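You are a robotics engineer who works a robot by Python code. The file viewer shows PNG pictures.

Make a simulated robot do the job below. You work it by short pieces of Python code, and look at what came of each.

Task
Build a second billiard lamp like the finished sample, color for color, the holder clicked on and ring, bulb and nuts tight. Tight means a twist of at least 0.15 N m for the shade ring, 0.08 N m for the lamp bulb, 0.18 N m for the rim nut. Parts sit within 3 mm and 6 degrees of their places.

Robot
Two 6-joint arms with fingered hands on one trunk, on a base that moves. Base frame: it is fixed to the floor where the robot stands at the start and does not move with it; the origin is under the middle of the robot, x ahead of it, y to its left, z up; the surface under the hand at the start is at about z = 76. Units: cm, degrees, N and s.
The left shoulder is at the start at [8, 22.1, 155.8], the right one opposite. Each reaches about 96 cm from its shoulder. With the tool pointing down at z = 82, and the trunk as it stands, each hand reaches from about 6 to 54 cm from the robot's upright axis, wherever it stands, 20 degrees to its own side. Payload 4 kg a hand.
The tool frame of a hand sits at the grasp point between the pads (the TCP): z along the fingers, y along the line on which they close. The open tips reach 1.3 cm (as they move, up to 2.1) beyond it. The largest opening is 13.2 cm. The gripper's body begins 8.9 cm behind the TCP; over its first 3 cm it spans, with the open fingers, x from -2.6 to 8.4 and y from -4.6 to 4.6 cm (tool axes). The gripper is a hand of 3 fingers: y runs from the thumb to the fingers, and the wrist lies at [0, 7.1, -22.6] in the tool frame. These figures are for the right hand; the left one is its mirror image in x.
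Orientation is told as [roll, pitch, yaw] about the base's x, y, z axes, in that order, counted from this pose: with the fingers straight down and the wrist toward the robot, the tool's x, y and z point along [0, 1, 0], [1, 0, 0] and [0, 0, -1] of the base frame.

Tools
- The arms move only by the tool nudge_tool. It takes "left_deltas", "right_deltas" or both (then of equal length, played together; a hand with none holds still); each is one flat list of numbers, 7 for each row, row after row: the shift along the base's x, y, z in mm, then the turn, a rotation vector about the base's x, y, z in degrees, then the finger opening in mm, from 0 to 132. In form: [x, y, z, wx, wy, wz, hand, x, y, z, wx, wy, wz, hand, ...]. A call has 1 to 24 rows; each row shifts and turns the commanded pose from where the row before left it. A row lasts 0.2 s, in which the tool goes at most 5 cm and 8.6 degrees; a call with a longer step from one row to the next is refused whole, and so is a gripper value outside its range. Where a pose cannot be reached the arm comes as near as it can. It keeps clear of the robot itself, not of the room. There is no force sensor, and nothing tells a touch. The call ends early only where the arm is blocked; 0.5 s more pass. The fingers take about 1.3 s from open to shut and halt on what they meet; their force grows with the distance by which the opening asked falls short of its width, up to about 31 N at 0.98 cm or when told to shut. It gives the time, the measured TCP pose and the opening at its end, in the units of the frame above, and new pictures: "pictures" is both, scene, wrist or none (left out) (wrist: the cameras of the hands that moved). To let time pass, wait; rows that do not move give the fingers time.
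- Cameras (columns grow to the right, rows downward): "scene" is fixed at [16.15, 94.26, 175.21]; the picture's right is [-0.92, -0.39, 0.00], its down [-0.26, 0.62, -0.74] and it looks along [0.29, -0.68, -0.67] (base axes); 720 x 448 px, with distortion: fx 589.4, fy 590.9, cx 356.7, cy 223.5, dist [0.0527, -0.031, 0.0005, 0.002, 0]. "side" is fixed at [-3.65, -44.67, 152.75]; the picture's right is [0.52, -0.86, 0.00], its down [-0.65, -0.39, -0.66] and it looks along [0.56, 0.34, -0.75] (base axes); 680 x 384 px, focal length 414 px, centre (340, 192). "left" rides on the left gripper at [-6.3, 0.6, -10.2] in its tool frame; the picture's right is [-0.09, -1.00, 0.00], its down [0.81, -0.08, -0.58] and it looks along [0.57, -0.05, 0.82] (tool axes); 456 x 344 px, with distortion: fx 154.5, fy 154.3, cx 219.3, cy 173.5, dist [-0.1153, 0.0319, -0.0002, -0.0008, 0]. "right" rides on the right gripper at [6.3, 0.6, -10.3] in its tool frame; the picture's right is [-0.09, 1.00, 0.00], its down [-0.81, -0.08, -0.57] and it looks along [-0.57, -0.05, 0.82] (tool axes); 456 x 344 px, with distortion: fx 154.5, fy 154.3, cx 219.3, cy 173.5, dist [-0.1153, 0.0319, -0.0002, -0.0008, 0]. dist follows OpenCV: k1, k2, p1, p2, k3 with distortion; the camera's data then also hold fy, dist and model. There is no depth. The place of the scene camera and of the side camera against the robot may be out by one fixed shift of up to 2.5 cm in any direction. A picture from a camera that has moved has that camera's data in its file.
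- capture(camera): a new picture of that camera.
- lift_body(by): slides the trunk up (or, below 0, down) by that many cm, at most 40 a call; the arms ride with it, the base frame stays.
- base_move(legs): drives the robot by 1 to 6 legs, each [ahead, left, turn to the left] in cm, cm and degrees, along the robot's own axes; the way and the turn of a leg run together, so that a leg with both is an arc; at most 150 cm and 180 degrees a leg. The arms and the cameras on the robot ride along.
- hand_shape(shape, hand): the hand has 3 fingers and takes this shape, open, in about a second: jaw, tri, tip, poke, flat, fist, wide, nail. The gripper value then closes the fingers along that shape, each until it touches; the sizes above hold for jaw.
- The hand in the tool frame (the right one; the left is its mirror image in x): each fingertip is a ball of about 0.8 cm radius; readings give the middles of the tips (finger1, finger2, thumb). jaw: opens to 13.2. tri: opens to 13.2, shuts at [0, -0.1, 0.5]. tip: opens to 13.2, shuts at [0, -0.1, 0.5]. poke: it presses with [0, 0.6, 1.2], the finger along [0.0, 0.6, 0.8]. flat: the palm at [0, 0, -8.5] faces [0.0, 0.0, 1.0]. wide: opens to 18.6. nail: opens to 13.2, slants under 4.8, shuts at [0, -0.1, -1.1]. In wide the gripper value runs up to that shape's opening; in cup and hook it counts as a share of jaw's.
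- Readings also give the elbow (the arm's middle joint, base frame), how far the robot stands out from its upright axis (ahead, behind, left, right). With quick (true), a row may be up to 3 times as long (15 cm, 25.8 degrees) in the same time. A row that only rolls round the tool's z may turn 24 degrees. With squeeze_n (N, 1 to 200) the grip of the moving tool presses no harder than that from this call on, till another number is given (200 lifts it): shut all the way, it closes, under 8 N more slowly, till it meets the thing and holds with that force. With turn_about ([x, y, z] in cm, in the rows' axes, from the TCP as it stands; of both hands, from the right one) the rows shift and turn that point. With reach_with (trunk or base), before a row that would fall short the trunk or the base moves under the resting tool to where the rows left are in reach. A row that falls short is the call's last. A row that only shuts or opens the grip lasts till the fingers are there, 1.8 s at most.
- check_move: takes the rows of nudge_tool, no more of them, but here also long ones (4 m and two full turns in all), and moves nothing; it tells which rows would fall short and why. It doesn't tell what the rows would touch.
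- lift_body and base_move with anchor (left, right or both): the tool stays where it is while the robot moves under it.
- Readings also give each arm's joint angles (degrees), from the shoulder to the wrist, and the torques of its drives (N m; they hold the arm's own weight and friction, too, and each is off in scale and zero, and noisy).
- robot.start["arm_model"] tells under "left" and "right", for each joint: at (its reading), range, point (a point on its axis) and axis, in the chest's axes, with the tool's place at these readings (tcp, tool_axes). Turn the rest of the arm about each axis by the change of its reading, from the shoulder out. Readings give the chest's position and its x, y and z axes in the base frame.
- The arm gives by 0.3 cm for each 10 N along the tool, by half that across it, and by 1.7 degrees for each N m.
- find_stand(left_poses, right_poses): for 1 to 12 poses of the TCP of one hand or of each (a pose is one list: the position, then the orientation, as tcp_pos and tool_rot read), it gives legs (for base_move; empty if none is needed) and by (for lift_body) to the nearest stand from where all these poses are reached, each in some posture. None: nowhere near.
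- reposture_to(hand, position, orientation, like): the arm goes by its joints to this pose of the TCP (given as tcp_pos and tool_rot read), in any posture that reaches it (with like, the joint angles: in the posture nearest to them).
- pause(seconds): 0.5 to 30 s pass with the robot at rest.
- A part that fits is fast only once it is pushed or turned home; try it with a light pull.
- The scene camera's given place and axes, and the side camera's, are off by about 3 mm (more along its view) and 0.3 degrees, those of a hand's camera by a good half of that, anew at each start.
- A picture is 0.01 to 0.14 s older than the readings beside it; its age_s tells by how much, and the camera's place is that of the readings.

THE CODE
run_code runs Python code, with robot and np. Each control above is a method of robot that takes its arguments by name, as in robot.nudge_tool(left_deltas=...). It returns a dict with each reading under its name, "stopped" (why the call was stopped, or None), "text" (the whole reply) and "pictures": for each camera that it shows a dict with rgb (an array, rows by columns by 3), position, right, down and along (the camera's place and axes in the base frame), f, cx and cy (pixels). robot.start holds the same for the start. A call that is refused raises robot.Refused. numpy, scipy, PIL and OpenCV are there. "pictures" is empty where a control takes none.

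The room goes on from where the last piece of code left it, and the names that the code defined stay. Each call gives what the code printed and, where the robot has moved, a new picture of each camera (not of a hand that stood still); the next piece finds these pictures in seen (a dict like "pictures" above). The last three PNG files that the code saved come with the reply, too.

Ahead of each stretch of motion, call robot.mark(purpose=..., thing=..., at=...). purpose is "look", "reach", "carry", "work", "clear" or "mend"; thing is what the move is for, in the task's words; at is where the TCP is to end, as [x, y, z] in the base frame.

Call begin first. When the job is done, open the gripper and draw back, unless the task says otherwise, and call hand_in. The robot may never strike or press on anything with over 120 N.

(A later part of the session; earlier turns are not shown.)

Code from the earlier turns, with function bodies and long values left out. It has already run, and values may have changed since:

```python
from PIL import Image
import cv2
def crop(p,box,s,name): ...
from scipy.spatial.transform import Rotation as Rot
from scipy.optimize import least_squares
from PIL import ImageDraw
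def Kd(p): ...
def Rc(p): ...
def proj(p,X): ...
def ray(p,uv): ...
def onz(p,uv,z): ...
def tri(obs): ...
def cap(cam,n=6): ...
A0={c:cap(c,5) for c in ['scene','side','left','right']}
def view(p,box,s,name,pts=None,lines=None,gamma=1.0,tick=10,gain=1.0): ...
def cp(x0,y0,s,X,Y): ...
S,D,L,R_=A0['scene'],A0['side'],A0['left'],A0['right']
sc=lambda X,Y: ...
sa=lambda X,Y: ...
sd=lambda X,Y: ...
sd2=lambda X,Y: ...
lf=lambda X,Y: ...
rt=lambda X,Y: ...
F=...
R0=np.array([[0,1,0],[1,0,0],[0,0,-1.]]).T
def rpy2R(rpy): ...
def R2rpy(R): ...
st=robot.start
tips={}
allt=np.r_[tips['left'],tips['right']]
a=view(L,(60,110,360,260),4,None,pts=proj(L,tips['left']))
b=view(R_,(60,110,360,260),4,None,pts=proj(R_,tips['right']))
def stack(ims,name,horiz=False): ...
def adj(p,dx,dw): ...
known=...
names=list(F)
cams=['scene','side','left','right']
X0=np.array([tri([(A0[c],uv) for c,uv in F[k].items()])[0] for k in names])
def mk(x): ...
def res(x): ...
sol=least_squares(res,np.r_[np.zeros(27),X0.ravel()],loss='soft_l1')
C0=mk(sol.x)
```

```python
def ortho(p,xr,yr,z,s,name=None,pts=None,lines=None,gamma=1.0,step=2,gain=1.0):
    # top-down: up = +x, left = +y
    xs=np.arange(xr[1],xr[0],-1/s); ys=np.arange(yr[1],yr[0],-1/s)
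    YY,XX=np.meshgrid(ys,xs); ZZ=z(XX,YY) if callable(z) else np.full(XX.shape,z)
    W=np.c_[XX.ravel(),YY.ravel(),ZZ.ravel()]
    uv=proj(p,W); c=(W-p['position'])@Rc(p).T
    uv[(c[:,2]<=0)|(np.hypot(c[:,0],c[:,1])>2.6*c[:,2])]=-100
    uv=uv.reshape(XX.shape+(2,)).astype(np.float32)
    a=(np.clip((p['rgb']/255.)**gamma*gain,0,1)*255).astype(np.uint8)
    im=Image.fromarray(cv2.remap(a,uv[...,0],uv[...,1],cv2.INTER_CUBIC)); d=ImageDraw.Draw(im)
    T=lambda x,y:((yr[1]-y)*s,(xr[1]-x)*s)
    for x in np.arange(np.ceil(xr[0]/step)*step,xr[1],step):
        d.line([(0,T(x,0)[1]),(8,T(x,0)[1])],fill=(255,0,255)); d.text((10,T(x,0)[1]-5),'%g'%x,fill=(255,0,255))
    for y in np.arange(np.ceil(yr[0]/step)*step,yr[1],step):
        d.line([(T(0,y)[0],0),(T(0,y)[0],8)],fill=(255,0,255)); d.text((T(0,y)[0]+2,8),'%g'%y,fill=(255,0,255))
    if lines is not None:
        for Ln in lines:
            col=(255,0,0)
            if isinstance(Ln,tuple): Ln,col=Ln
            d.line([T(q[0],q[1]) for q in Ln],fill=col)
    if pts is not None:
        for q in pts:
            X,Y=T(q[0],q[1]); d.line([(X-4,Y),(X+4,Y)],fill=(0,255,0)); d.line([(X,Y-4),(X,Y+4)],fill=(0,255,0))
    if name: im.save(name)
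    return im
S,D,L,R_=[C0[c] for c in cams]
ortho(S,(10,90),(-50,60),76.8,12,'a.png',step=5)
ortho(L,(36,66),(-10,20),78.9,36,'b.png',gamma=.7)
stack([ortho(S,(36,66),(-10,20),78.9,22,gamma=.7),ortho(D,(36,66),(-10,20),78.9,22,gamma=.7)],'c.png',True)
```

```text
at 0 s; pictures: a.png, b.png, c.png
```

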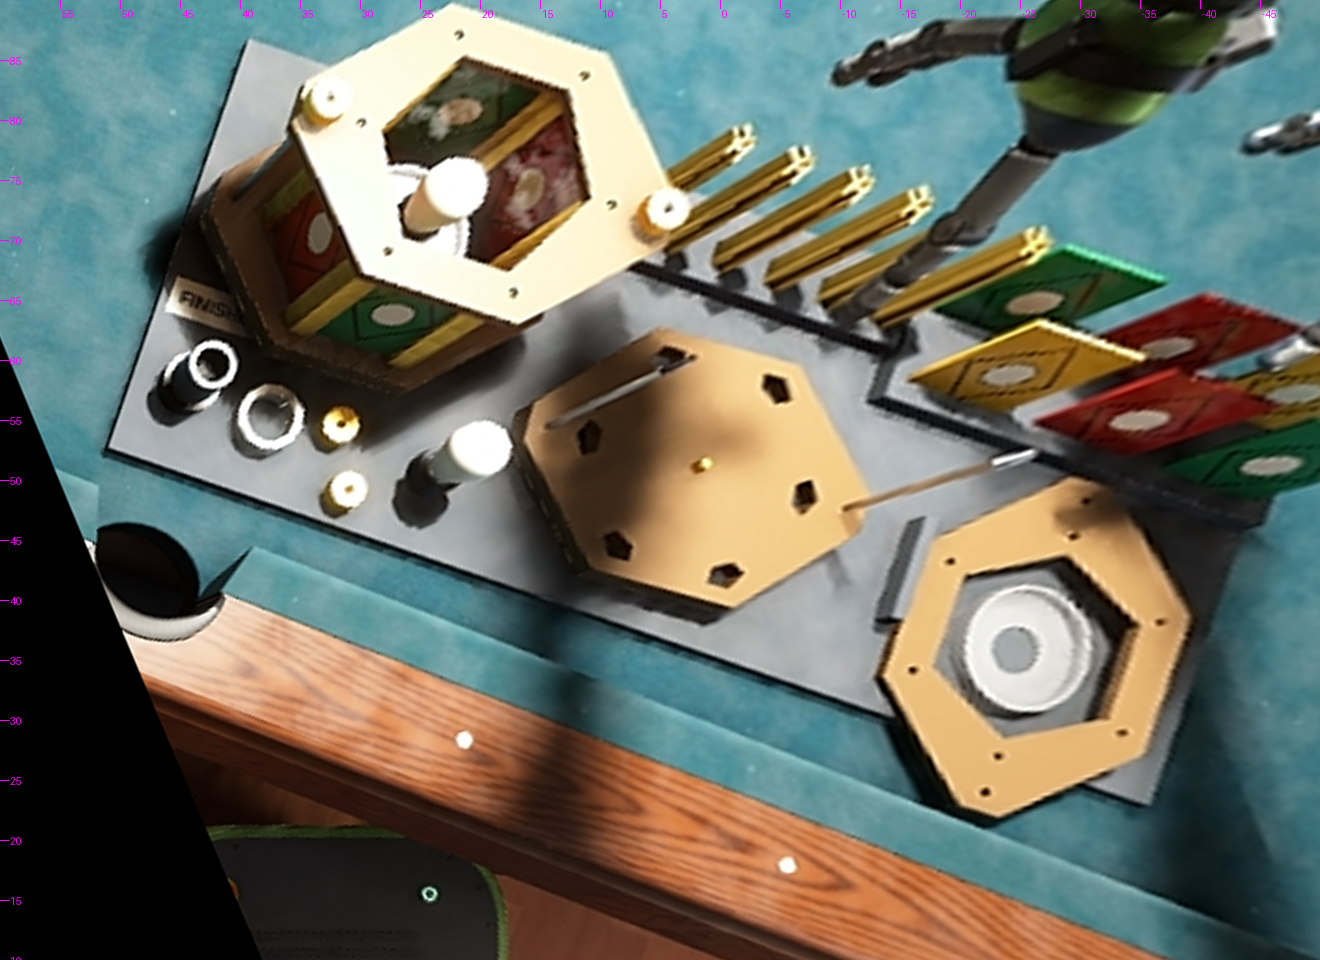

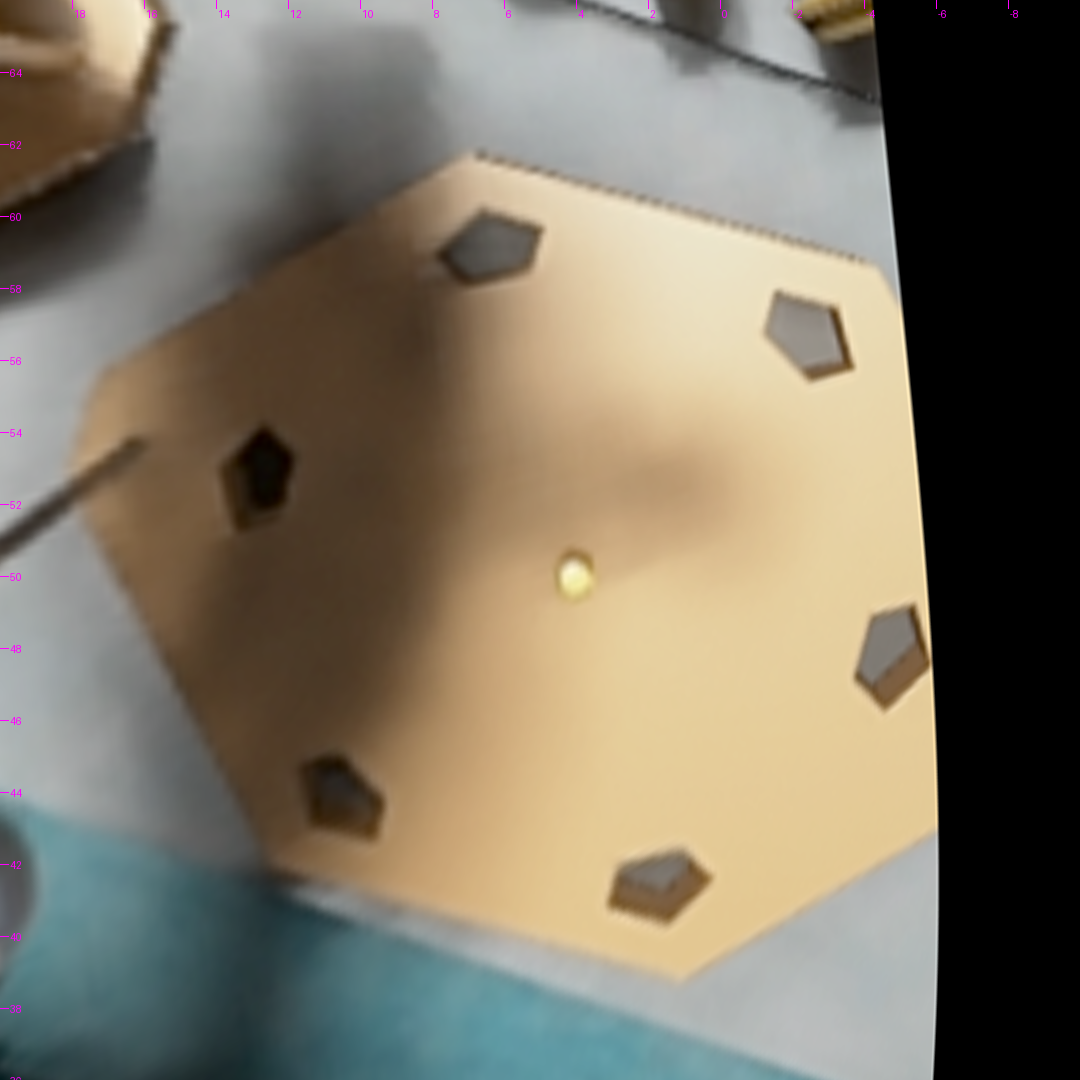

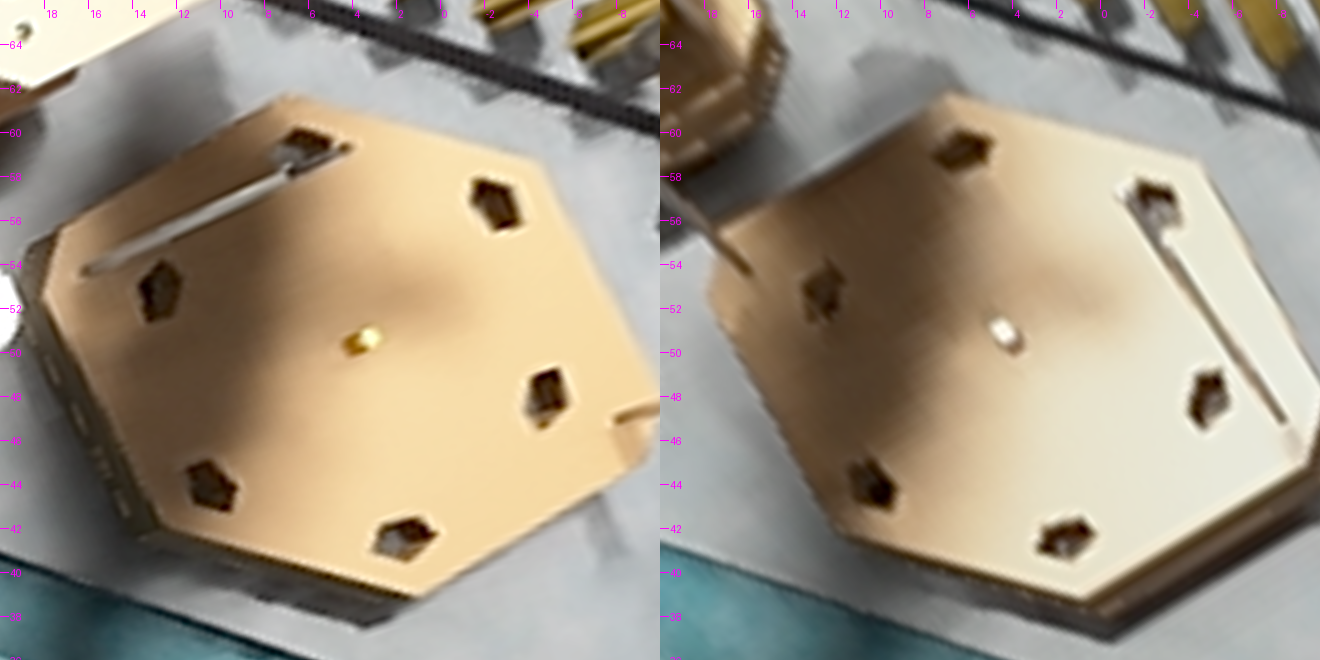

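```python
AM=robot.start['arm_model']
CH_P=np.array(st['chest position']); CH_R=np.array(st['chest axes']).T
JI=[0,1,3,4,5,6]
def rodr(a,t):
    a=a/np.linalg.norm(a); K=np.array([[0,-a[2],a[1]],[a[2],0,-a[0]],[-a[1],a[0],0]]); return np.eye(3)+np.sin(t)*K+(1-np.cos(t))*K@K
AMn={h:{k:np.array(v,float) for k,v in AM[h].items()} for h in AM}
def fk(h,q,cp_=None,cR=None,full=False):
    m=AMn[h]; R=np.eye(3); t=np.zeros(3); pts=[];axs=[]
    for j in JI:
        p=R@m['point'][j]+t; a=R@m['axis'][j]; pts.append(p); axs.append(a)
        Q=rodr(a,np.radians(q[j]-m['at'][j])); R=Q@R; t=Q@(t-p)+p
    cp_=CH_P if cp_ is None else cp_; cR=np.eye(3) if cR is None else cR
    P=cR@(R@m['tcp']+t)+cp_; Rt=cR@R@m['tool_axes'].T
    if full: return P,Rt,np.array(pts)@cR.T+cp_,np.array(axs)@cR.T
    return P,Rt
for h in ['left','right']:
    P,Rt=fk(h,st[h+'_joint angles'],CH_P,CH_R); print(P.round(2),R2rpy(Rt).round(2))
def ik(h,P,Rt,q0,cp_=None,it=60):
    q=np.array(q0,float).copy()
    for i in range(it):
        p,R,pts,axs=fk(h,q,cp_,CH_R,True)
        e=np.r_[P-p,Rot.from_matrix(Rt@R.T).as_rotvec()*20]
        if np.linalg.norm(e)<1e-3: break
        J=np.r_[np.cross(axs,p-pts).T,axs.T*20]
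        dq=J.T@np.linalg.solve(J@J.T+0.3*np.eye(6),e); dq*=min(1,0.3/np.abs(dq).max())
        q[JI]+=np.degrees(dq)
    return q,np.linalg.norm(e)
def margin(h,q):
    r=AMn[h]['range'][JI]; return np.minimum(q[JI]-r[:,0],r[:,1]-q[JI]).min()
def yawscan(h,P,dz=0,show=False):
    c=CH_P+[0,0,dz]; out={}
    for sg in (1,-1):
        q=np.array(st[h+'_joint angles'],float)
        for y in range(0,sg*271,sg*15):
            q2,e=ik(h,np.array(P,float),rpy2R([0,0,y]),q,c)
            if e<0.05: q=q2
            out[y]=(q2.round(0),e<0.05 and margin(h,q2)>0)
    if show:
        for y in sorted(out): print(y,out[y])
    return ''.join(('|' if y%90==0 else '')+('#' if out[y][1] else '.') for y in sorted(out))
print('yaw -270..270')
for h in ['left','right']:
  for nm,P in [('ctr',(50.3,4,82)),('sock15',(59.5,6.4,88)),('sock195',(41,1.5,88)),('post1',(69,10,87)),('post6',(62,-11,87)),('holder',(57,44,80)),('paneR',(48,-40,86)),('rim',(36,-24,78))]:
    for dz in (0,-8,-16):
        print(h,nm.ljust(8),str(dz).rjust(4),yawscan(h,P,dz))
```

```text
[61.85 10.33 98.21] [ 0.   -0.08 -0.01]
[ 59.72 -22.12  94.59] [-0.01 -0.1   0.  ]
yaw -270..270
left ctr         0 |......|......|.#....|..####|#####.|......|.
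left ctr        -8 |.....#|######|####..|######|#####.|......|.
left ctr       -16 |.....#|######|#.....|...###|#####.|......|.
left sock15      0 |......|......|......|....##|#####.|......|.
left sock15     -8 |......|######|######|######|#####.|......|.
left sock15    -16 |......|######|#.....|....##|#####.|......|.
left sock195     0 |.....#|######|##....|.#####|####..|......|.
left sock195    -8 |.....#|######|......|...###|####..|......|.
left sock195   -16 |.....#|#####.|......|....##|####..|......|.
left post1       0 |......|#.....|......|......|.....#|......|.
left post1      -8 |......|......|......|......|......|......|.
left post1     -16 |......|......|......|....##|#####.|......|.
left post6       0 |......|......|......|......|......|......|.
left post6      -8 |......|......|......|......|####..|......|.
left post6     -16 |.....#|#####.|......|...###|####..|......|.
left holder      0 |......|..###.|......|......|.....#|##....|.
left holder     -8 |......|..####|###...|......|.#####|##....|.
left holder    -16 |......|..####|######|######|######|##....|.
left paneR       0 |......|......|......|......|......|......|.
left paneR      -8 |......|......|......|......|......|......|.
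left paneR     -16 |......|......|......|......|......|......|.
left rim         0 |......|......|......|......|......|......|.
left rim        -8 |...###|###...|......|...###|##....|......|.
left rim       -16 |...###|######|#...##|######|##....|......|.
right ctr         0 |......|...###|###...|......|..####|##....|.
right ctr        -8 |......|...###|######|######|######|##....|.
right ctr       -16 |......|...###|#####.|......|######|##....|.
right sock15      0 |......|...###|#.....|......|....##|##....|.
right sock15     -8 |......|...###|####..|......|.#####|##....|.
right sock15    -16 |......|...###|######|.##..#|######|##....|.
right sock195     0 |......|...###|######|#....#|######|###...|.
right sock195    -8 |......|...###|#####.|......|.#####|###...|.
right sock195   -16 |......|...###|###...|......|..####|##....|.
right post1       0 |......|......|......|......|......|......|.
right post1      -8 |......|......|......|......|......|......|.
right post1     -16 |......|...###|......|......|....#.|......|.
right post6       0 |......|..####|#.....|......|.#....|......|.
right post6      -8 |......|..####|#####.|...#..|......|......|.
right post6     -16 |......|..####|###...|.....#|######|#.....|.
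right holder      0 |......|......|......|......|......|......|.
right holder     -8 |......|......|......|......|......|......|.
right holder    -16 |......|......|......|......|......|......|.
right paneR       0 |.....#|######|######|######|#####.|......|.
right paneR      -8 |.....#|######|#.....|..####|#####.|......|.
right paneR     -16 |.....#|######|......|....##|####..|......|.
right rim         0 |......|######|######|######|######|......|.
right rim        -8 |......|######|####..|...###|######|......|.
right rim       -16 |......|.#####|##....|.....#|######|......|.
at 0 s; pictures: none, as the robot has not moved
```

```python
view(S,(265,100,455,245),7,'a.png',gamma=.8)
view(S,(230,280,360,405),9,'b.png',gamma=.7)
view(D,(170,80,250,155),14,'c.png',gamma=.7)
```

```text
at 0 s; pictures: a.png, b.png, c.png
```

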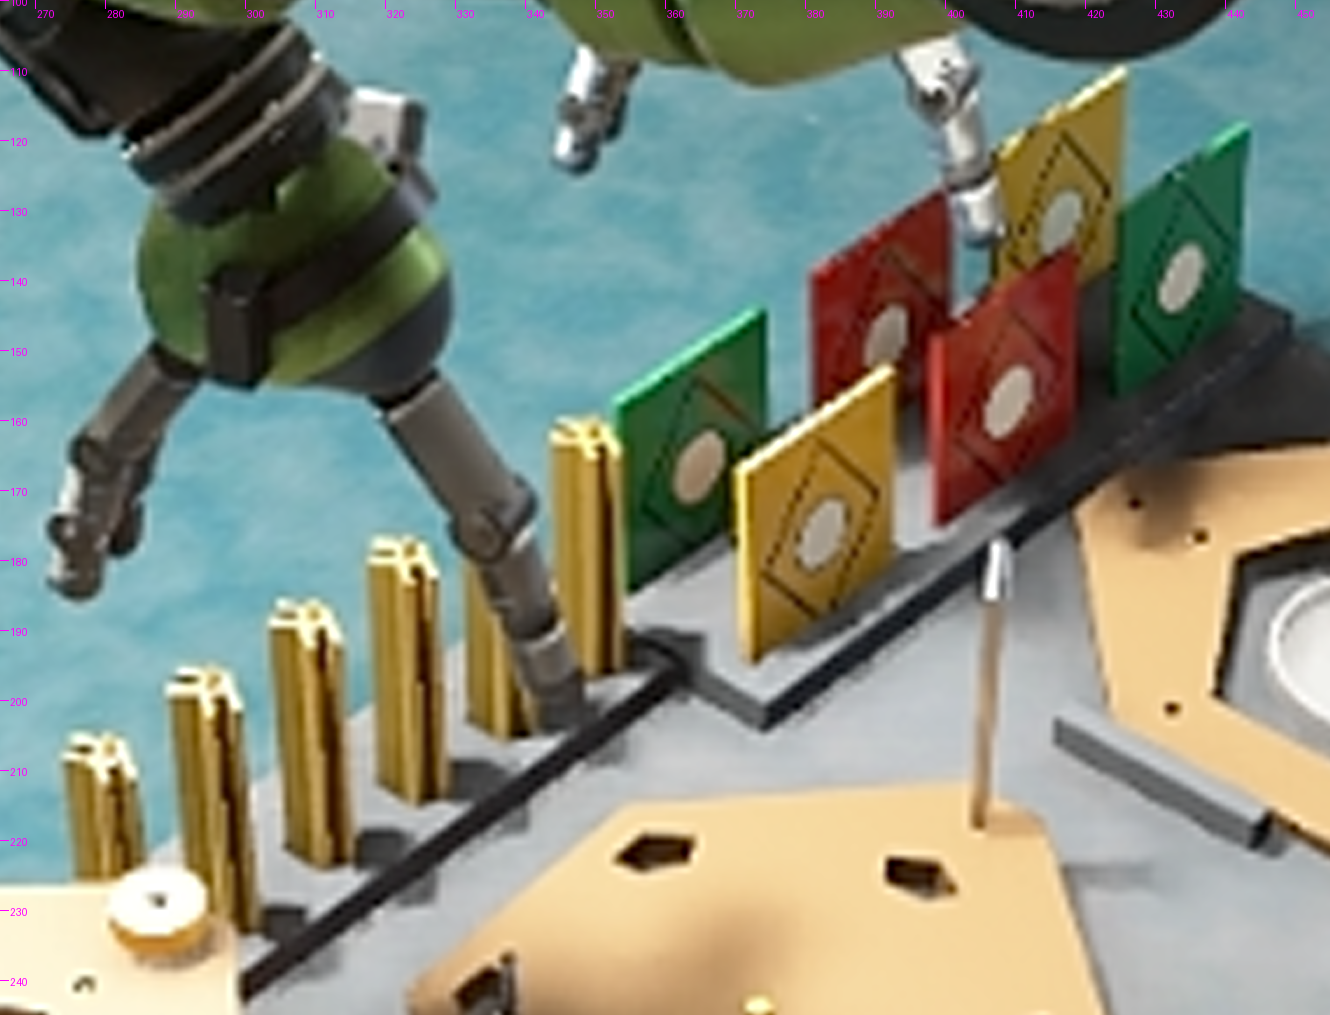

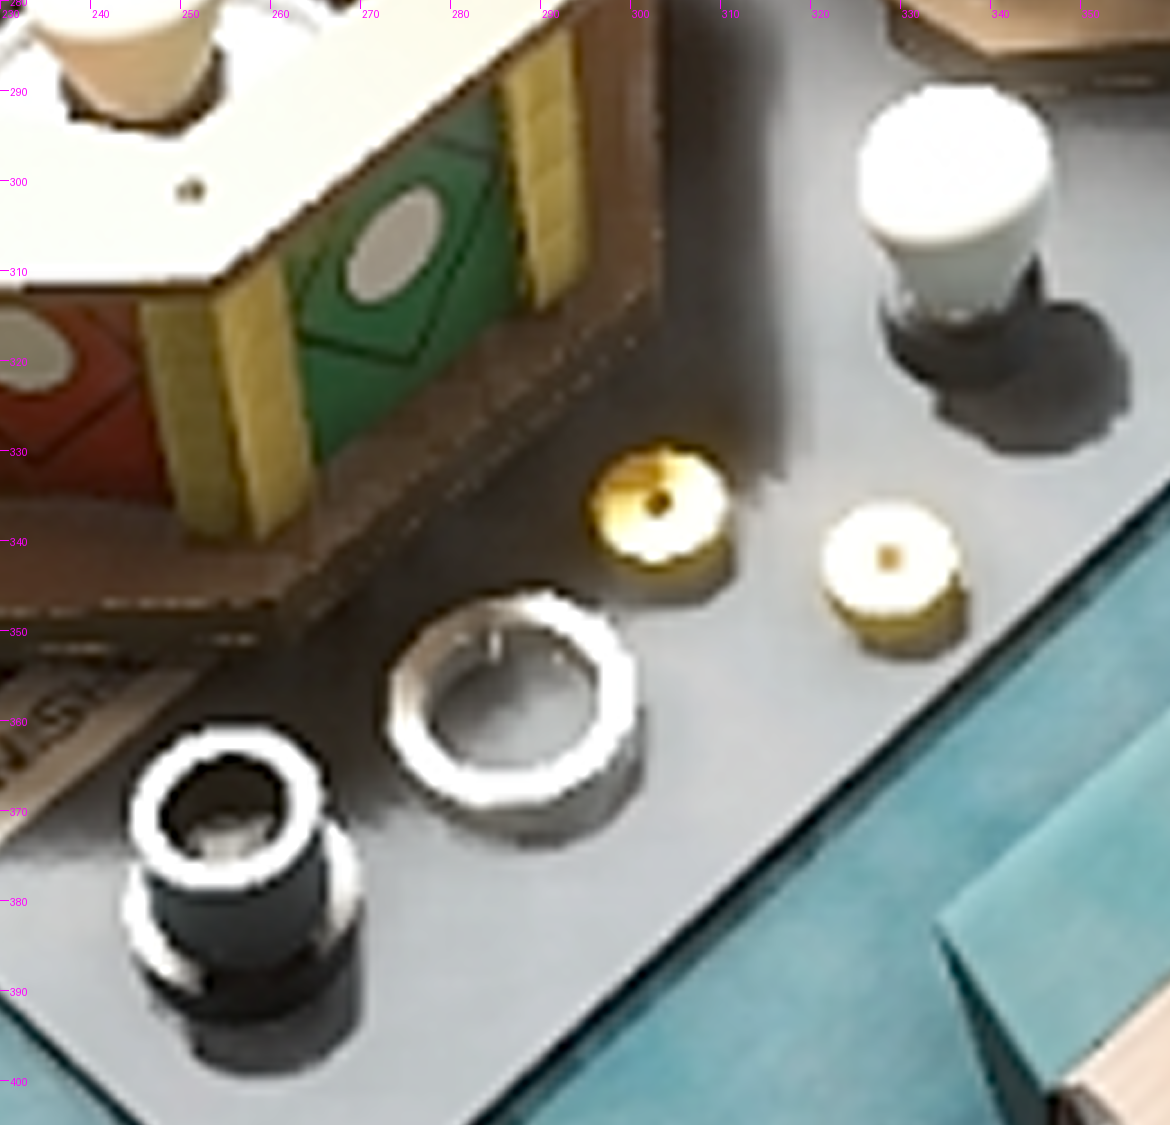

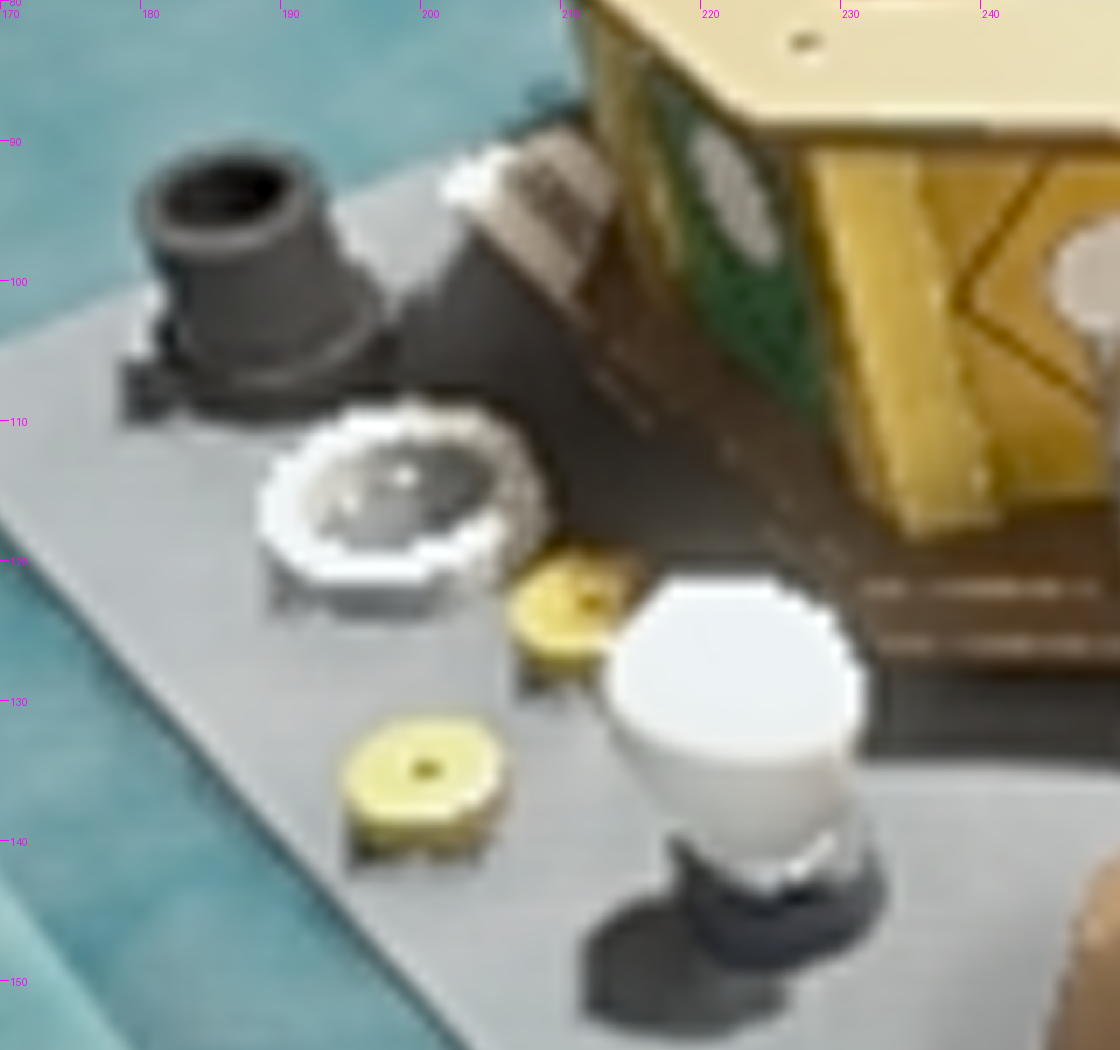

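```python
def T(name,**o):
    X,e=tri([(C0[c],np.array(uv,float)) for c,uv in o.items()]); print(name.ljust(14),X.round(2),e); return X
sv=lambda X,Y:np.array([265+X/7,100+Y/7]); sb=lambda X,Y:np.array([230+X/9,280+Y/9]); dc=lambda X,Y:np.array([170+X/14,80+Y/14])
dv=lambda X,Y:np.array([240+X/5.5,50+Y/5.5])
M={}
M['Y1L']=T('yellow1 TL',scene=sv(741,464),side=sd(456,108),right=rt(853,253))
M['Y1R']=T('yellow1 TR',scene=sv(889,367),side=sd(584,210),right=rt(806,594))
M['R1L']=T('red1 TL',scene=sv(935,340),side=sd(630,243),right=rt(797,680))
M['R1R']=T('red1 TR',scene=sv(1076,250),side=sd(774,356))
M['G1L']=T('green1 TL',scene=sv(1117,208),side=sd(826,402))
M['G1R']=T('green1 TR',scene=sv(1246,123),side=sd(997,524),right=rt(763,1030))
M['G2L']=T('green2 TL',scene=sv(617,402),side=sd(549,52),right=rt(1108,325))
M['G2R']=T('green2 TR',scene=sv(764,310),side=sd(679,150),right=rt(1015,640))
M['R2L']=T('red2 TL',scene=sv(812,268),side=sd(727,182),right=rt(987,712))
M['R2R']=T('red2 TR',side=sd(871,288),right=rt(936,895))
M['Y2L']=T('yellow2 TL',side=sd(924,329),right=rt(912,950))
M['Y2R']=T('yellow2 TR',scene=sv(1125,68),side=sd(1094,447),right=rt(886,1053))
T('y1 bottom L',scene=sv(752,660),side=sd(438,243))
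T('y1 circle',scene=sv(822,533),side=sd(501,241))
T('r1 circle',scene=sv(1008,403),side=sd(677,382))
T('g1 circle',scene=sv(1182,278),side=sd(873,542))
T('g2 circle',scene=sv(699,466),side=sd(594,180),right=rt(1022,460))
T('rack corner top',scene=sv(765,708),side=sd(388,250),right=rt(821,210))
T('rodR top',scene=sv(999,538),side=dv(441,592))
T('rodL top',scene=sa(991,233),side=sd2(500,420),left=lf(733,796))
T('holder top',scene=sb(226,806),side=dc(228,198))
T('ring top',scene=sb(513,700),side=dc(400,493))
T('bulb top',scene=sb(956,165),side=dc(735,668),left=lf(688,810))
T('s bulb top',scene=sa(522,437),side=sd2(489,265),left=lf(315,933))
T('dish hole',scene=sc(832,531),side=sd(397,694),right=rt(440,612))
T('dish lip',scene=sc(837,520),side=sd(399,688),right=rt(427,611))
T('tray corner',scene=sc(1128,466),side=sd(505,1108))
T('tray corner2',scene=sa(626,1158),side=sd2(64,445))
T('post1 pin',scene=sv(104,750),side=dv(402,198),left=lf(189,499))
T('post2 pin',scene=sv(207,680),side=dv(463,242),left=lf(228,333))
T('post3 pin',scene=sv(308,612),side=dv(526,289),left=lf(275,124))
T('post4 pin',scene=sv(407,550),side=dv(591,337))
T('post6 pin',scene=sv(590,430),side=dv(733,441),right=rt(1083,100))
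for i,(a,b) in enumerate([((467,226),(654,203)),((687,256),None),((743,416),(390,317)),((558,558),(299,239)),((317,522),(388,152)),((282,350),(557,132))]):
    if b: T('s pin%d'%i,scene=sa(*a),side=sd2(*b))
```

```text
yellow1 TL     [ 58.49 -14.41  86.74] [array([-0.1,  0.1]), array([-0.1, -0.1]), array([-0.3,  0.6])]
yellow1 TR     [ 55.78 -22.19  86.6 ] [array([-0.1, -0.1]), array([-0. ,  0.1]), array([-0., -0.])]
red1 TL        [ 54.94 -24.75  86.55] [array([-0.1, -0.7]), array([-0.2,  0.6]), array([ 0.1, -0.8])]
red1 TR        [ 52.18 -32.41  86.47] [array([-0.6, -0.7]), array([-0.7,  1. ])]
green1 TL      [ 51.28 -35.18  86.61] [array([0.1, 0.2]), array([ 0.2, -0.2])]
green1 TR      [ 48.75 -42.96  86.55] [array([-0.7, -0.1]), array([-0.7,  0.9]), array([-0.1,  0.8])]
green2 TL      [ 64.09 -16.32  86.66] [array([-0.3, -0.1]), array([-0.1,  0.1]), array([-0.5,  0.2])]
green2 TR      [ 61.5  -24.18  86.39] [array([-0.2, -0.3]), array([0.1, 0.2]), array([-0.4, -0.5])]
red2 TL        [ 60.56 -26.73  86.64] [array([-0.1,  0.5]), array([-0.5, -0.1]), array([0.3, 1.6])]
red2 TR        [ 58.02 -34.48  86.49] [array([-0.2,  0.1]), array([0.1, 0.2])]
yellow2 TL     [ 56.72 -37.21  86.8 ] [array([-0.1,  0.1]), array([0.1, 0.1])]
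yellow2 TR     [ 54.31 -45.02  86.61] [array([-0.4, -0.2]), array([-0.5,  0.7]), array([0. , 0.4])]
y1 bottom L    [ 57.86 -14.31  78.18] [array([-0.1, -0.1]), array([-0.1,  0.1])]
y1 circle      [ 56.65 -18.12  81.62] [array([0.1, 0.1]), array([ 0.1, -0.1])]
r1 circle      [ 53.12 -28.53  81.55] [array([-0.1, -0.2]), array([-0.1,  0.2])]
g1 circle      [ 49.47 -38.89  81.67] [array([-0.1, -0.1]), array([-0.1,  0.1])]
g2 circle      [ 62.31 -20.1   81.7 ] [array([ 0.1, -0. ]), array([-0.,  0.]), array([ 0.2, -0.1])]
rack corner top [ 56.53 -12.33  77.83] [array([ 0., -0.]), array([0., 0.]), array([ 0. , -0.2])]
rodR top       [47.01 -8.38 91.19] [array([0., 0.]), array([ 0., -0.])]
rodL top       [53.65 16.03 91.4 ] [array([-0.1,  0. ]), array([-0.8, -0.7]), array([ 0. , -1.8])]
holder top     [57.84 44.41 80.75] [array([0.2, 0.2]), array([ 0.1, -0.1])]
ring top       [54.92 38.03 77.73] [array([-0.2, -0.2]), array([-0.1,  0.1])]
bulb top       [50.62 24.1  82.28] [array([-0.3, -0.4]), array([-0.1,  0.5]), array([-0.1,  0.3])]
s bulb top     [68.34 29.6  86.77] [array([-0.3, -0.5]), array([-0.2,  0.4]), array([-0.1,  0.1])]
dish hole      [ 35.88 -24.47  76.89] [array([0.1, 0.1]), array([ 0. , -0.2]), array([0.1, 0.1])]
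dish lip       [ 35.77 -24.42  77.55] [array([-0.2,  0.6]), array([-0.8, -0.4]), array([0.4, 1.4])]
tray corner    [ 23.07 -36.07  76.67] [array([-0.2, -0.2]), array([-0.3,  0.3])]
tray corner2   [52.82 50.72 76.41] [array([-0.1, -0.1]), array([-0.1,  0.1])]
post1 pin      [70.84  9.42 88.26] [array([0.1, 0. ]), array([-0.3,  0. ]), array([-0.7, -0.5])]
post2 pin      [69.35  5.05 88.28] [array([0.3, 0.1]), array([-0.3,  0.1]), array([-1.3, -0.4])]
post3 pin      [67.85  0.67 88.32] [array([0.3, 0.1]), array([-0.2, -0. ]), array([-1. , -0.5])]
post4 pin      [66.35 -3.66 88.33] [array([-0.1, -0.1]), array([-0.1,  0.1])]
post6 pin      [ 63.39 -12.39  88.3 ] [array([-0.1, -0.2]), array([0.1, 0.3]), array([ 0. , -1.1])]
s pin0         [74.69 22.51 89.71] [array([0.2, 0.2]), array([ 0.1, -0.2])]
s pin2         [59.   27.67 89.74] [array([0.2, 0.2]), array([ 0.1, -0.2])]
s pin3         [62.   36.68 89.71] [array([0.2, 0.2]), array([ 0.1, -0.2])]
s pin4         [71.29 38.58 89.64] [array([0.2, 0.3]), array([ 0.1, -0.2])]
s pin5         [77.66 31.56 89.78] [array([0. , 0.1]), array([ 0., -0.])]
at 0 s; pictures: none, as the robot has not moved
```

```python
WT=np.array([0,7.1,-22.6])
def zero_geom(h):
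    m=AMn[h]; q=np.array(m['at']); 
    P,Rt,pts,axs=fk(h,q,np.zeros(3),np.eye(3),True)
    return Rt.T@(pts[4]-P), Rt.T@axs[5]
print([zero_geom(h) for h in ['left','right']])
WG={h:zero_geom(h) for h in ['left','right']}
def ik2(h,P,Rt,dz=0,qprev=None):
    # both wrist branches; returns list of (q,margin)
    c=CH_P+[0,0,dz]; W=np.array(P,float)+Rt@WG[h][0]+[0,0,0.3]
    q=np.array([0,40,0,50,0,-60,0.]) if qprev is None else np.array(qprev,float).copy()
    sh=CH_R@AMn[h]['point'][1]+c
    q[0]=np.degrees(np.arctan2(W[1]-sh[1],W[0]-sh[0]))*(1 if h=='left' else -1); q[3]=max(q[3],30)
    for i in range(40):
        p,R,pts,axs=fk(h,q,c,CH_R,True); e=W-pts[4]
        if np.linalg.norm(e)<1e-3: break
        J=np.cross(axs[:3],pts[4]-pts[:3]).T; dq=J.T@np.linalg.solve(J@J.T+0.5*np.eye(3),e); dq*=min(1,.3/np.abs(dq).max())
        q[[0,1,3]]+=np.degrees(dq); q[3]=max(q[3],-5)
    if np.linalg.norm(e)>0.05: return []
    q[4:]=0; p,R,pts,axs=fk(h,q,c,CH_R,True)
    a5,a6,a7=axs[3:]; Q=Rt@R.T; t=Q@a7; out=[]
    s=np.sign(a5@a7); ang=np.arccos(np.clip(s*a5@t,-1,1))
    for b in (-1,1):
        v=rodr(a6,b*ang)@a7
        vp=v-a5*(a5@v); tp=t-a5*(a5@t); t5=np.arctan2(a5@np.cross(vp,tp),vp@tp)
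        Q2=(rodr(a5,t5)@rodr(a6,b*ang)).T@Q; t7=Rot.from_matrix(Q2).as_rotvec()@a7
        qq=q.copy(); qq[4:]=np.degrees([t5,b*ang,t7]); out.append((qq,margin(h,qq)))
    return out
for h in ['left','right']: print(ik2(h,st[h+'_tcp_pos'],rpy2R([0,0,0])))
def scan(h,P,dz,Rf=None,mg=3):
    s=['','']
    for y in range(-180,181,15):
        o=ik2(h,P,rpy2R([0,0,y]),dz)
        for b in (0,1): s[b]+=('|' if y%90==0 else '')+(' ' if not o else '#' if o[b][1]>mg else '.')
    return s[0]+'   '+s[1]
PL={'ctr':(50.3,4,81),'ctr88':(50.3,4,88),'s15':(59.5,6.4,88),'s75':(52.9,13.1,88),'s135':(43.7,10.7,88),'s195':(41,1.5,88),'s255':(47.8,-5.1,88),'s315':(57,-2.8,88),'post1':(70.8,9.4,87),'post6':(63.4,-12.4,87),'holder':(57.8,44.4,79),'nut':(49,31.6,77.5),'paneL':(57,-18,85),'paneR':(55.5,-41,85),'rim':(36,-24,78),'rodL':(53.7,16,91),'rodR':(47,-8.4,91)}
for h in ['left','right']:
    for nm,P in PL.items():
        if h=='right' and nm in('holder','nut'): continue
        for dz in (0,-6,-12,-18): print(h[0],nm.ljust(7),str(dz).rjust(4),scan(h,P,dz))
```

```text
....|...###|###...|#
l s255     -18 |####..|......|....##|####.#|#   |####..|......|....##|###...|#
l s315       0 |##### |      |    ##|####.#|#   |##### |      |    ##|####..|#
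l s315      -6 |######|##    | #####|####.#|#   |######|##    | #####|###...|#
l s315     -12 |######|#.....|...###|####.#|#   |######|#.....|...###|###...|#
l s315     -18 |######|......|....##|####.#|#   |######|......|....##|###...|#
l post1      0 |      |      |      |      |    |      |      |      |      | 
l post1     -6 |###   |      |      |  ###.|#   |.##   |      |      |  ###.|.
l post1    -12 |##### |      |      |#####.|#   |.#### |      |      |####..|.
l post1    -18 |######|#     |     #|#####.|#   |.#####|#     |     #|####..|.
l post6      0 |      |      |      |      |    |      |      |      |      | 
l post6     -6 |#     |      |      |  ##.#|#   |#     |      |      |  #..#|#
l post6    -12 |###   |      |     #|####.#|#   |###   |      |     #|###...|#
l post6    -18 |##### |      |    ##|####.#|#   |##### |      |    ##|###...|#
l holder     0 | ##   |      |      |      |    | ##   |      |      |      | 
l holder    -6 |######|#     |      |   ###|#   |#..###|#     |      |   ###|#
l holder   -12 |##.###|####  |      |######|#   |#..###|####  |      |######|#
l holder   -18 |##.###|#####.|.....#|######|#   |#...##|#####.|.....#|######|#
l nut        0 |#.####|###   |     #|######|#   |#.####|###   |     #|######|#
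l nut       -6 |#.####|######|######|######|#   |..####|#####.|....##|######|.
l nut      -12 |#.####|####..|.....#|######|#   |...###|####..|.....#|######|.
l nut      -18 |#.####|###...|......|######|#   |...###|###...|......|######|.
l paneL      0 |      |      |      |      |    |      |      |      |      | 
l paneL     -6 |#     |      |      | #####|#   |#     |      |      | ##..#|#
l paneL    -12 |###   |      |     #|###.##|#   |###   |      |     #|###..#|#
l paneL    -18 |##### |      |   ###|###.##|#   |##### |      |   ###|##...#|#
l paneR      0 |      |      |      |      |    |      |      |      |      | 
l paneR     -6 |      |      |      |      |    |      |      |      |      | 
l paneR    -12 |      |      |      |      |    |      |      |      |      | 
l paneR    -18 |      |      |      |      |    |      |      |      |      | 
l rim        0 |      |      |      |      |    |      |      |      |      | 
l rim       -6 |##    |      |   ###|##.###|#   |##    |      |   ###|##..##|#
l rim      -12 |##### |      |######|##.###|#   |##### |      |######|#...##|#
l rim      -18 |######|.....#|######|##.###|#   |######|.....#|######|#...##|#
l rodL       0 |######|###...|...###|######|#   |.#####|###...|...###|#####.|.
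l rodL      -6 |.#####|#.....|....##|#####.|.   |..####|#.....|....##|####..|.
l rodL     -12 |.#####|#.....|.....#|#####.|.   |..####|#.....|.....#|####..|.
l rodL     -18 |.#####|......|......|#####.|.   |..####|......|......|####..|.
l rodR       0 |######|###..#|######|######|#   |######|##....|######|###..#|#
l rodR      -6 |######|......|..####|###..#|#   |######|......|..####|##...#|#
l rodR     -12 |#####.|......|...###|###..#|#   |#####.|......|...###|##....|#
l rodR     -18 |####..|......|....##|###..#|#   |####..|......|....##|##....|#
r ctr        0 |##.###|##    |      |   ###|#   |##.###|##    |      |   ###|#
r ctr       -6 |##.###|######|     #|######|#   |#...##|######|     #|######|#
r ctr      -12 |##.###|######|.....#|######|#   |#...##|######|.....#|######|#
r ctr      -18 |##.###|####..|......|.#####|#   |#...##|####..|......|.#####|#
r ctr88      0 |##.###|######|#   ##|######|#   |#...##|######|.   .#|######|#
r ctr88     -6 |##.###|#####.|......|######|#   |#...##|#####.|......|######|#
r ctr88    -12 |##.###|####..|......|.#####|#   |#...##|####..|......|.#####|#
r ctr88    -18 |##.###|###...|......|..####|#   |#...##|###...|......|..####|#
r s15        0 |##.###|#     |      |    ##|#   |#..###|#     |      |    ##|#
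r s15       -6 |##.###|###   |      |  ####|#   |#...##|###   |      |  ####|#
r s15      -12 |##.###|######|     #|######|#   |#...##|######|     #|######|#
r s15      -18 |##.###|####..|......|.#####|#   |#...##|####..|......|.#####|#
r s75        0 |######|##    |      |    ##|#   |##..##|##    |      |    ##|#
r s75       -6 |###.##|##### |      | #####|#   |##..##|##### |      | #####|#
r s75      -12 |##..##|######|..##..|######|#   |#....#|######|......|######|#
r s75      -18 |##..##|####..|......|..####|#   |#....#|####..|......|..####|#
r s135       0 |###.##|######|######|######|#   |##...#|######|#.....|######|#
r s135      -6 |###.##|######|......|.#####|#   |##...#|######|......|.#####|#
r s135     -12 |###.##|#####.|......|..####|#   |##...#|#####.|......|..####|#
r s135     -18 |###.##|####..|......|...###|#   |##...#|####..|......|...###|#
r s195       0 |##.###|######|......|######|#   |##..##|######|......|######|#
r s195      -6 |##.###|#####.|......|.#####|#   |#...##|#####.|......|.#####|#
r s195     -12 |##.###|####..|......|..####|#   |#...##|####..|......|..####|#
r s195     -18 |##..##|###...|......|...###|#   |#....#|###...|......|...###|#
r s255       0 |######|######|....##|######|#   |#..###|######|....##|######|#
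r s255      -6 |##.###|####..|......|######|#   |#..###|####..|......|######|#
r s255     -12 |#..###|###...|......|.#####|#   |....##|###...|......|.#####|.
r s255     -18 |#..###|##....|......|..####|#   |....##|##....|......|..####|.
r s315       0 |######|####  |      |######|#   |#..###|####  |      |######|#
r s315      -6 |#.####|######|######|######|#   |#..###|######|....##|######|#
r s315     -12 |#..###|####..|......|######|#   |....##|####..|......|######|.
r s315     -18 |#..###|###...|......|.#####|#   |....##|###...|......|.#####|.
r post1      0 |      |      |      |      |    |      |      |      |      | 
r post1     -6 |      |      |      |      |    |      |      |      |      | 
r post1    -12 | #.#  |      |      |      |    | ..#  |      |      |      | 
r post1    -18 |##.###|      |      |     #|#   |#...##|      |      |     #|#
r post6      0 |#.####|#     |      |  ####|#   |..####|#     |      |  ####|.
r post6     -6 |#.####|###   |     #|######|#   |...###|###   |     #|######|.
r post6    -12 |#.####|####..|....##|######|#   |...###|####..|....##|######|.
r post6    -18 |#.####|##....|......|######|#   |...###|##....|......|#####.|.
r paneL      0 |.#####|###   |    ##|######|.   |..####|###   |    ##|######|.
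r paneL     -6 |.#####|#####.|..####|######|.   |..####|#####.|...###|#####.|.
r paneL    -12 |.#####|###...|.....#|######|.   |..####|###...|.....#|#####.|.
r paneL    -18 |.#####|##....|......|######|.   |..####|##....|......|#####.|.
r paneR      0 |######|      |    ##|######|#   |######|      |    ##|####..|#
r paneR     -6 |######|######|######|#####.|#   |######|###...|.#####|####..|#
r paneR    -12 |######|#.....|...###|#####.|#   |.#####|#.....|...###|####..|.
r paneR    -18 |######|......|....##|####..|#   |.#####|......|....##|###...|.
r rim        0 |######|######|######|######|#   |.#####|####..|...###|######|.
r rim       -6 |.#####|####..|...###|######|.   |.#####|####..|...###|#####.|.
r rim      -12 |.#####|##....|....##|######|.   |.#####|##....|....##|#####.|.
r rim      -18 |.#####|#.....|.....#|######|.   |..####|#.....|.....#|#####.|.
r rodL       0 |###.##|##    |      |    ##|#   |##..##|##    |      |    ##|#
r rodL      -6 |###.##|##### |      |  ####|#   |##...#|##### |      |  ####|#
r rodL     -12 |###.##|######|#    #|######|#   |##...#|######|#    #|######|#
r rodL     -18 |###.##|####..|......|..####|#   |#....#|####..|......|..####|#
r rodR       0 |#.####|####..|.....#|######|#   |...###|####..|.....#|######|.
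r rodR      -6 |#.####|###...|......|.#####|#   |...###|###...|......|.#####|.
r rodR     -12 |#.####|##....|......|..####|#   |...###|##....|......|..####|.
r rodR     -18 |#.####|#.....|......|..####|#   |...###|#.....|......|..####|.
at 0 s; pictures: none, as the robot has not moved
```

```python
from scipy.ndimage import map_coordinates, gaussian_filter
def Rz(a): a=np.radians(a); return np.array([[np.cos(a),-np.sin(a),0],[np.sin(a),np.cos(a),0],[0,0,1.]])
def RV(w): return Rot.from_rotvec(np.radians(w)).as_matrix()
def seg(a,b,n,m=0.15):
    a=np.array(a,float);b=np.array(b,float); t=np.linspace(m,1-m,n)[:,None]; d=(b-a)/np.linalg.norm(b-a)
    return np.c_[a+(b-a)*t,np.tile(d,(n,1))]
def poly(V,n,m=0.2): return np.vstack([seg(V[i],V[(i+1)%len(V)],n,m) for i in range(len(V))])
def circ(c,r,n=36,a0=0,a1=360,R=np.eye(3)):
    t=np.radians(np.linspace(a0,a1,n,endpoint=(a1-a0)<360))
    return np.c_[np.array(c)+r*np.c_[np.cos(t),np.sin(t),0*t]@R.T,np.c_[-np.sin(t),np.cos(t),0*t]@R.T]
def xf(E,R,t): return np.c_[E[:,:3]@R.T+t,E[:,3:]@R.T]
def lin(p):
    if '_lin' not in p: p['_lin']=(p['rgb']/255.)**1.5
    return p['_lin']
def find_edges(p,E,w=2.0,thr=0.02,pol=None):
    uv=proj(p,E[:,:3]); t=proj(p,E[:,:3]+0.05*E[:,3:])-uv; t/=np.linalg.norm(t,axis=1)[:,None]+1e-9; n=np.c_[t[:,1],-t[:,0]]
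    s=np.arange(-w-1,w+1.01,0.25); im=lin(p); H,W=im.shape[:2]; prof=0
    for k in (-0.7,0,0.7):
        Q=uv[:,None]+n[:,None]*s[None,:,None]+k*t[:,None]
        prof=prof+np.stack([cv2.remap(im[...,c].astype(np.float32),Q[...,0].astype(np.float32),Q[...,1].astype(np.float32),cv2.INTER_CUBIC) for c in range(3)],-1)/3
    g=(prof[:,4:]-prof[:,:-4]); ss=s[2:-2]
    G=np.linalg.norm(g,axis=2)/1.73
    if pol is not None:
        pol_=np.broadcast_to(pol,(len(E),))[:,None]; G=np.where(g.sum(2)*pol_>=0,G,0)
    Gw=G*np.exp(-0.5*(ss/(w*1.0))**2); i=np.clip(Gw.argmax(1),1,len(ss)-2); ar=np.arange(len(i))
    for _ in range(3):
        i=np.clip(i+(G[ar,i+1]>G[ar,i])*1-(G[ar,i-1]>G[ar,i])*1,1,len(ss)-2)
    a,b,c=G[ar,i-1],G[ar,i],G[ar,i+1]; off=ss[i]+0.25*np.clip(0.5*(a-c)/(a-2*b+c-1e-9),-1,1)
    cc=(E[:,:3]-p['position'])@Rc(p).T
    ok=(b>thr)&(np.abs(off)<w)&(uv[:,0]>3)&(uv[:,0]<W-4)&(uv[:,1]>3)&(uv[:,1]<H-4)&(cc[:,2]>0)&(np.hypot(cc[:,0],cc[:,1])<2.4*cc[:,2])
    if 'mask' in p:
        ii=np.clip(uv.round().astype(int),0,[W-1,H-1]); ok&=~p['mask'][ii[:,1],ii[:,0]]
    return uv+n*off[:,None],n,ok,b
def fit(par,sig,items,ws=(2.5,1.5,1.0),extra=None,spx=0.3,thr=0.02,verbose=True,ret=False):
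    # par: dict of values; sig: dict of prior sigmas of the free ones; items: list of (camfn(P), edgefn(P))
    keys=list(sig); sh=[np.size(par[k]) for k in keys]; x0=np.concatenate([np.atleast_1d(np.array(par[k],float)).ravel() for k in keys])
    sg=np.concatenate([np.broadcast_to(np.array(sig[k],float),np.shape(par[k])).ravel() if np.ndim(par[k]) else [sig[k]] for k in keys])
    def un(x):
        P=dict(par); i=0
        for k,n in zip(keys,sh): P[k]=x[i:i+n].reshape(np.shape(par[k])) if np.ndim(par[k]) else x[i]; i+=n
        return P
    x=x0.copy()
    for w in ws:
        P=un(x); obs=[find_edges(cf(P),ef(P),w,thr) for cf,ef in items]
        def rs(x,split=False):
            P=un(x); r=[]
            for (cf,ef),(m,n,ok,b) in zip(items,obs):
                r.append((((proj(cf(P),ef(P)[ok,:3])-m[ok])*n[ok]).sum(1)) if ok.any() else np.zeros(0))
            if split: return r
            r=np.concatenate(r)/spx; r=np.sign(r)*np.sqrt(np.log1p(r*r))*0.7
            return np.r_[r,(x-x0)/sg,extra(P) if extra else []]
        so=least_squares(rs,x,x_scale=sg,max_nfev=25); x=so.x
    P=un(x); 
    try: sd_=np.sqrt(np.diag(np.linalg.inv(so.jac.T@so.jac)))
    except Exception: sd_=x*0
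    if verbose:
        print('n,med:',[(len(r),round(float(np.median(np.abs(r))),2) if len(r) else 0) for r in rs(x,True)])
        i=0
        for k,n in zip(keys,sh): print('  ',k,np.round(P[k],3),'+-',sd_[i:i+n].round(3)); i+=n
    return P
def show(p,E,s=None,pad=8,name=None,gamma=.8,box=None,size=900):
    uv=proj(p,E[:,:3]); H,W=p['rgb'].shape[:2]
    if box is None: box=(max(0,uv[:,0].min()-pad),max(0,uv[:,1].min()-pad),min(W,uv[:,0].max()+pad),min(H,uv[:,1].max()+pad))
    box=[int(v) for v in box]; s=s or size/max(box[2]-box[0],box[3]-box[1])
    im=view(p,box,s,None,gamma=gamma); d=ImageDraw.Draw(im)
    for u,v in uv: X,Y=(u-box[0])*s,(v-box[1])*s; d.ellipse([X-1,Y-1,X+1,Y+1],fill=(255,0,0))
    if name: im.save(name)
    return im
c30,s30=np.cos(np.pi/6),.5
def pent(l,w):
    return np.array([[w/c30,0,0],[-s30*l+c30*w,c30*l+s30*w,0],[-s30*l-c30*w,c30*l-s30*w,0],[-s30*l-c30*w,-c30*l+s30*w,0],[-s30*l+c30*w,-c30*l-s30*w,0]])
def outline(P,k='ro'):
    r=P[k]; return np.array([[P['ex'],-P['ey'],0],[P['ex'],P['ey'],0],[r*.5,r*c30,0],[-r*.5,r*c30,0],[-P['ex'],P['ey'],0],[-P['ex'],-P['ey'],0],[-r*.5,-r*c30,0],[r*.5,-r*c30,0]])
def baseE(P,holes=range(6),out=True):
    E=[xf(poly(pent(P['hl'],P['hw'])+[P['rv'],0,0],4),Rz(60*k),0) for k in holes]
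    if out: E.append(poly(outline(P),10,.1))
    return xf(np.vstack(E),Rz(P['bth']),P['bc'])
def rimE(P):
    hx=np.array([Rz(60*k)@[P['ri'],0,0] for k in range(6)])
    E=np.vstack([poly(outline(P),10,.1),poly(hx,8,.12)])
    return xf(E,RV(np.r_[P['rt'],0])@Rz(P['rth']),P['rc'])
G=dict(bc=np.array([50.32,3.95,78.9]),bth=74.4,hl=1.4,hw=0.6,rv=9.5,ro=11.85,ex=14.3,ey=1.4,ri=7.3,rc=np.array([35.86,-24.45,78.3]),rth=-19.0,rt=np.array([-4.6,1.6]))
stack([show(L,baseE(G),size=650),show(R_,rimE(G),size=650)],'a.png',True)
stack([show(S,np.vstack([baseE(G),rimE(G)]),size=1000),show(D,np.vstack([baseE(G),rimE(G)]),size=900)],'b.png')
```

```text
at 0 s; pictures: a.png, b.png
```

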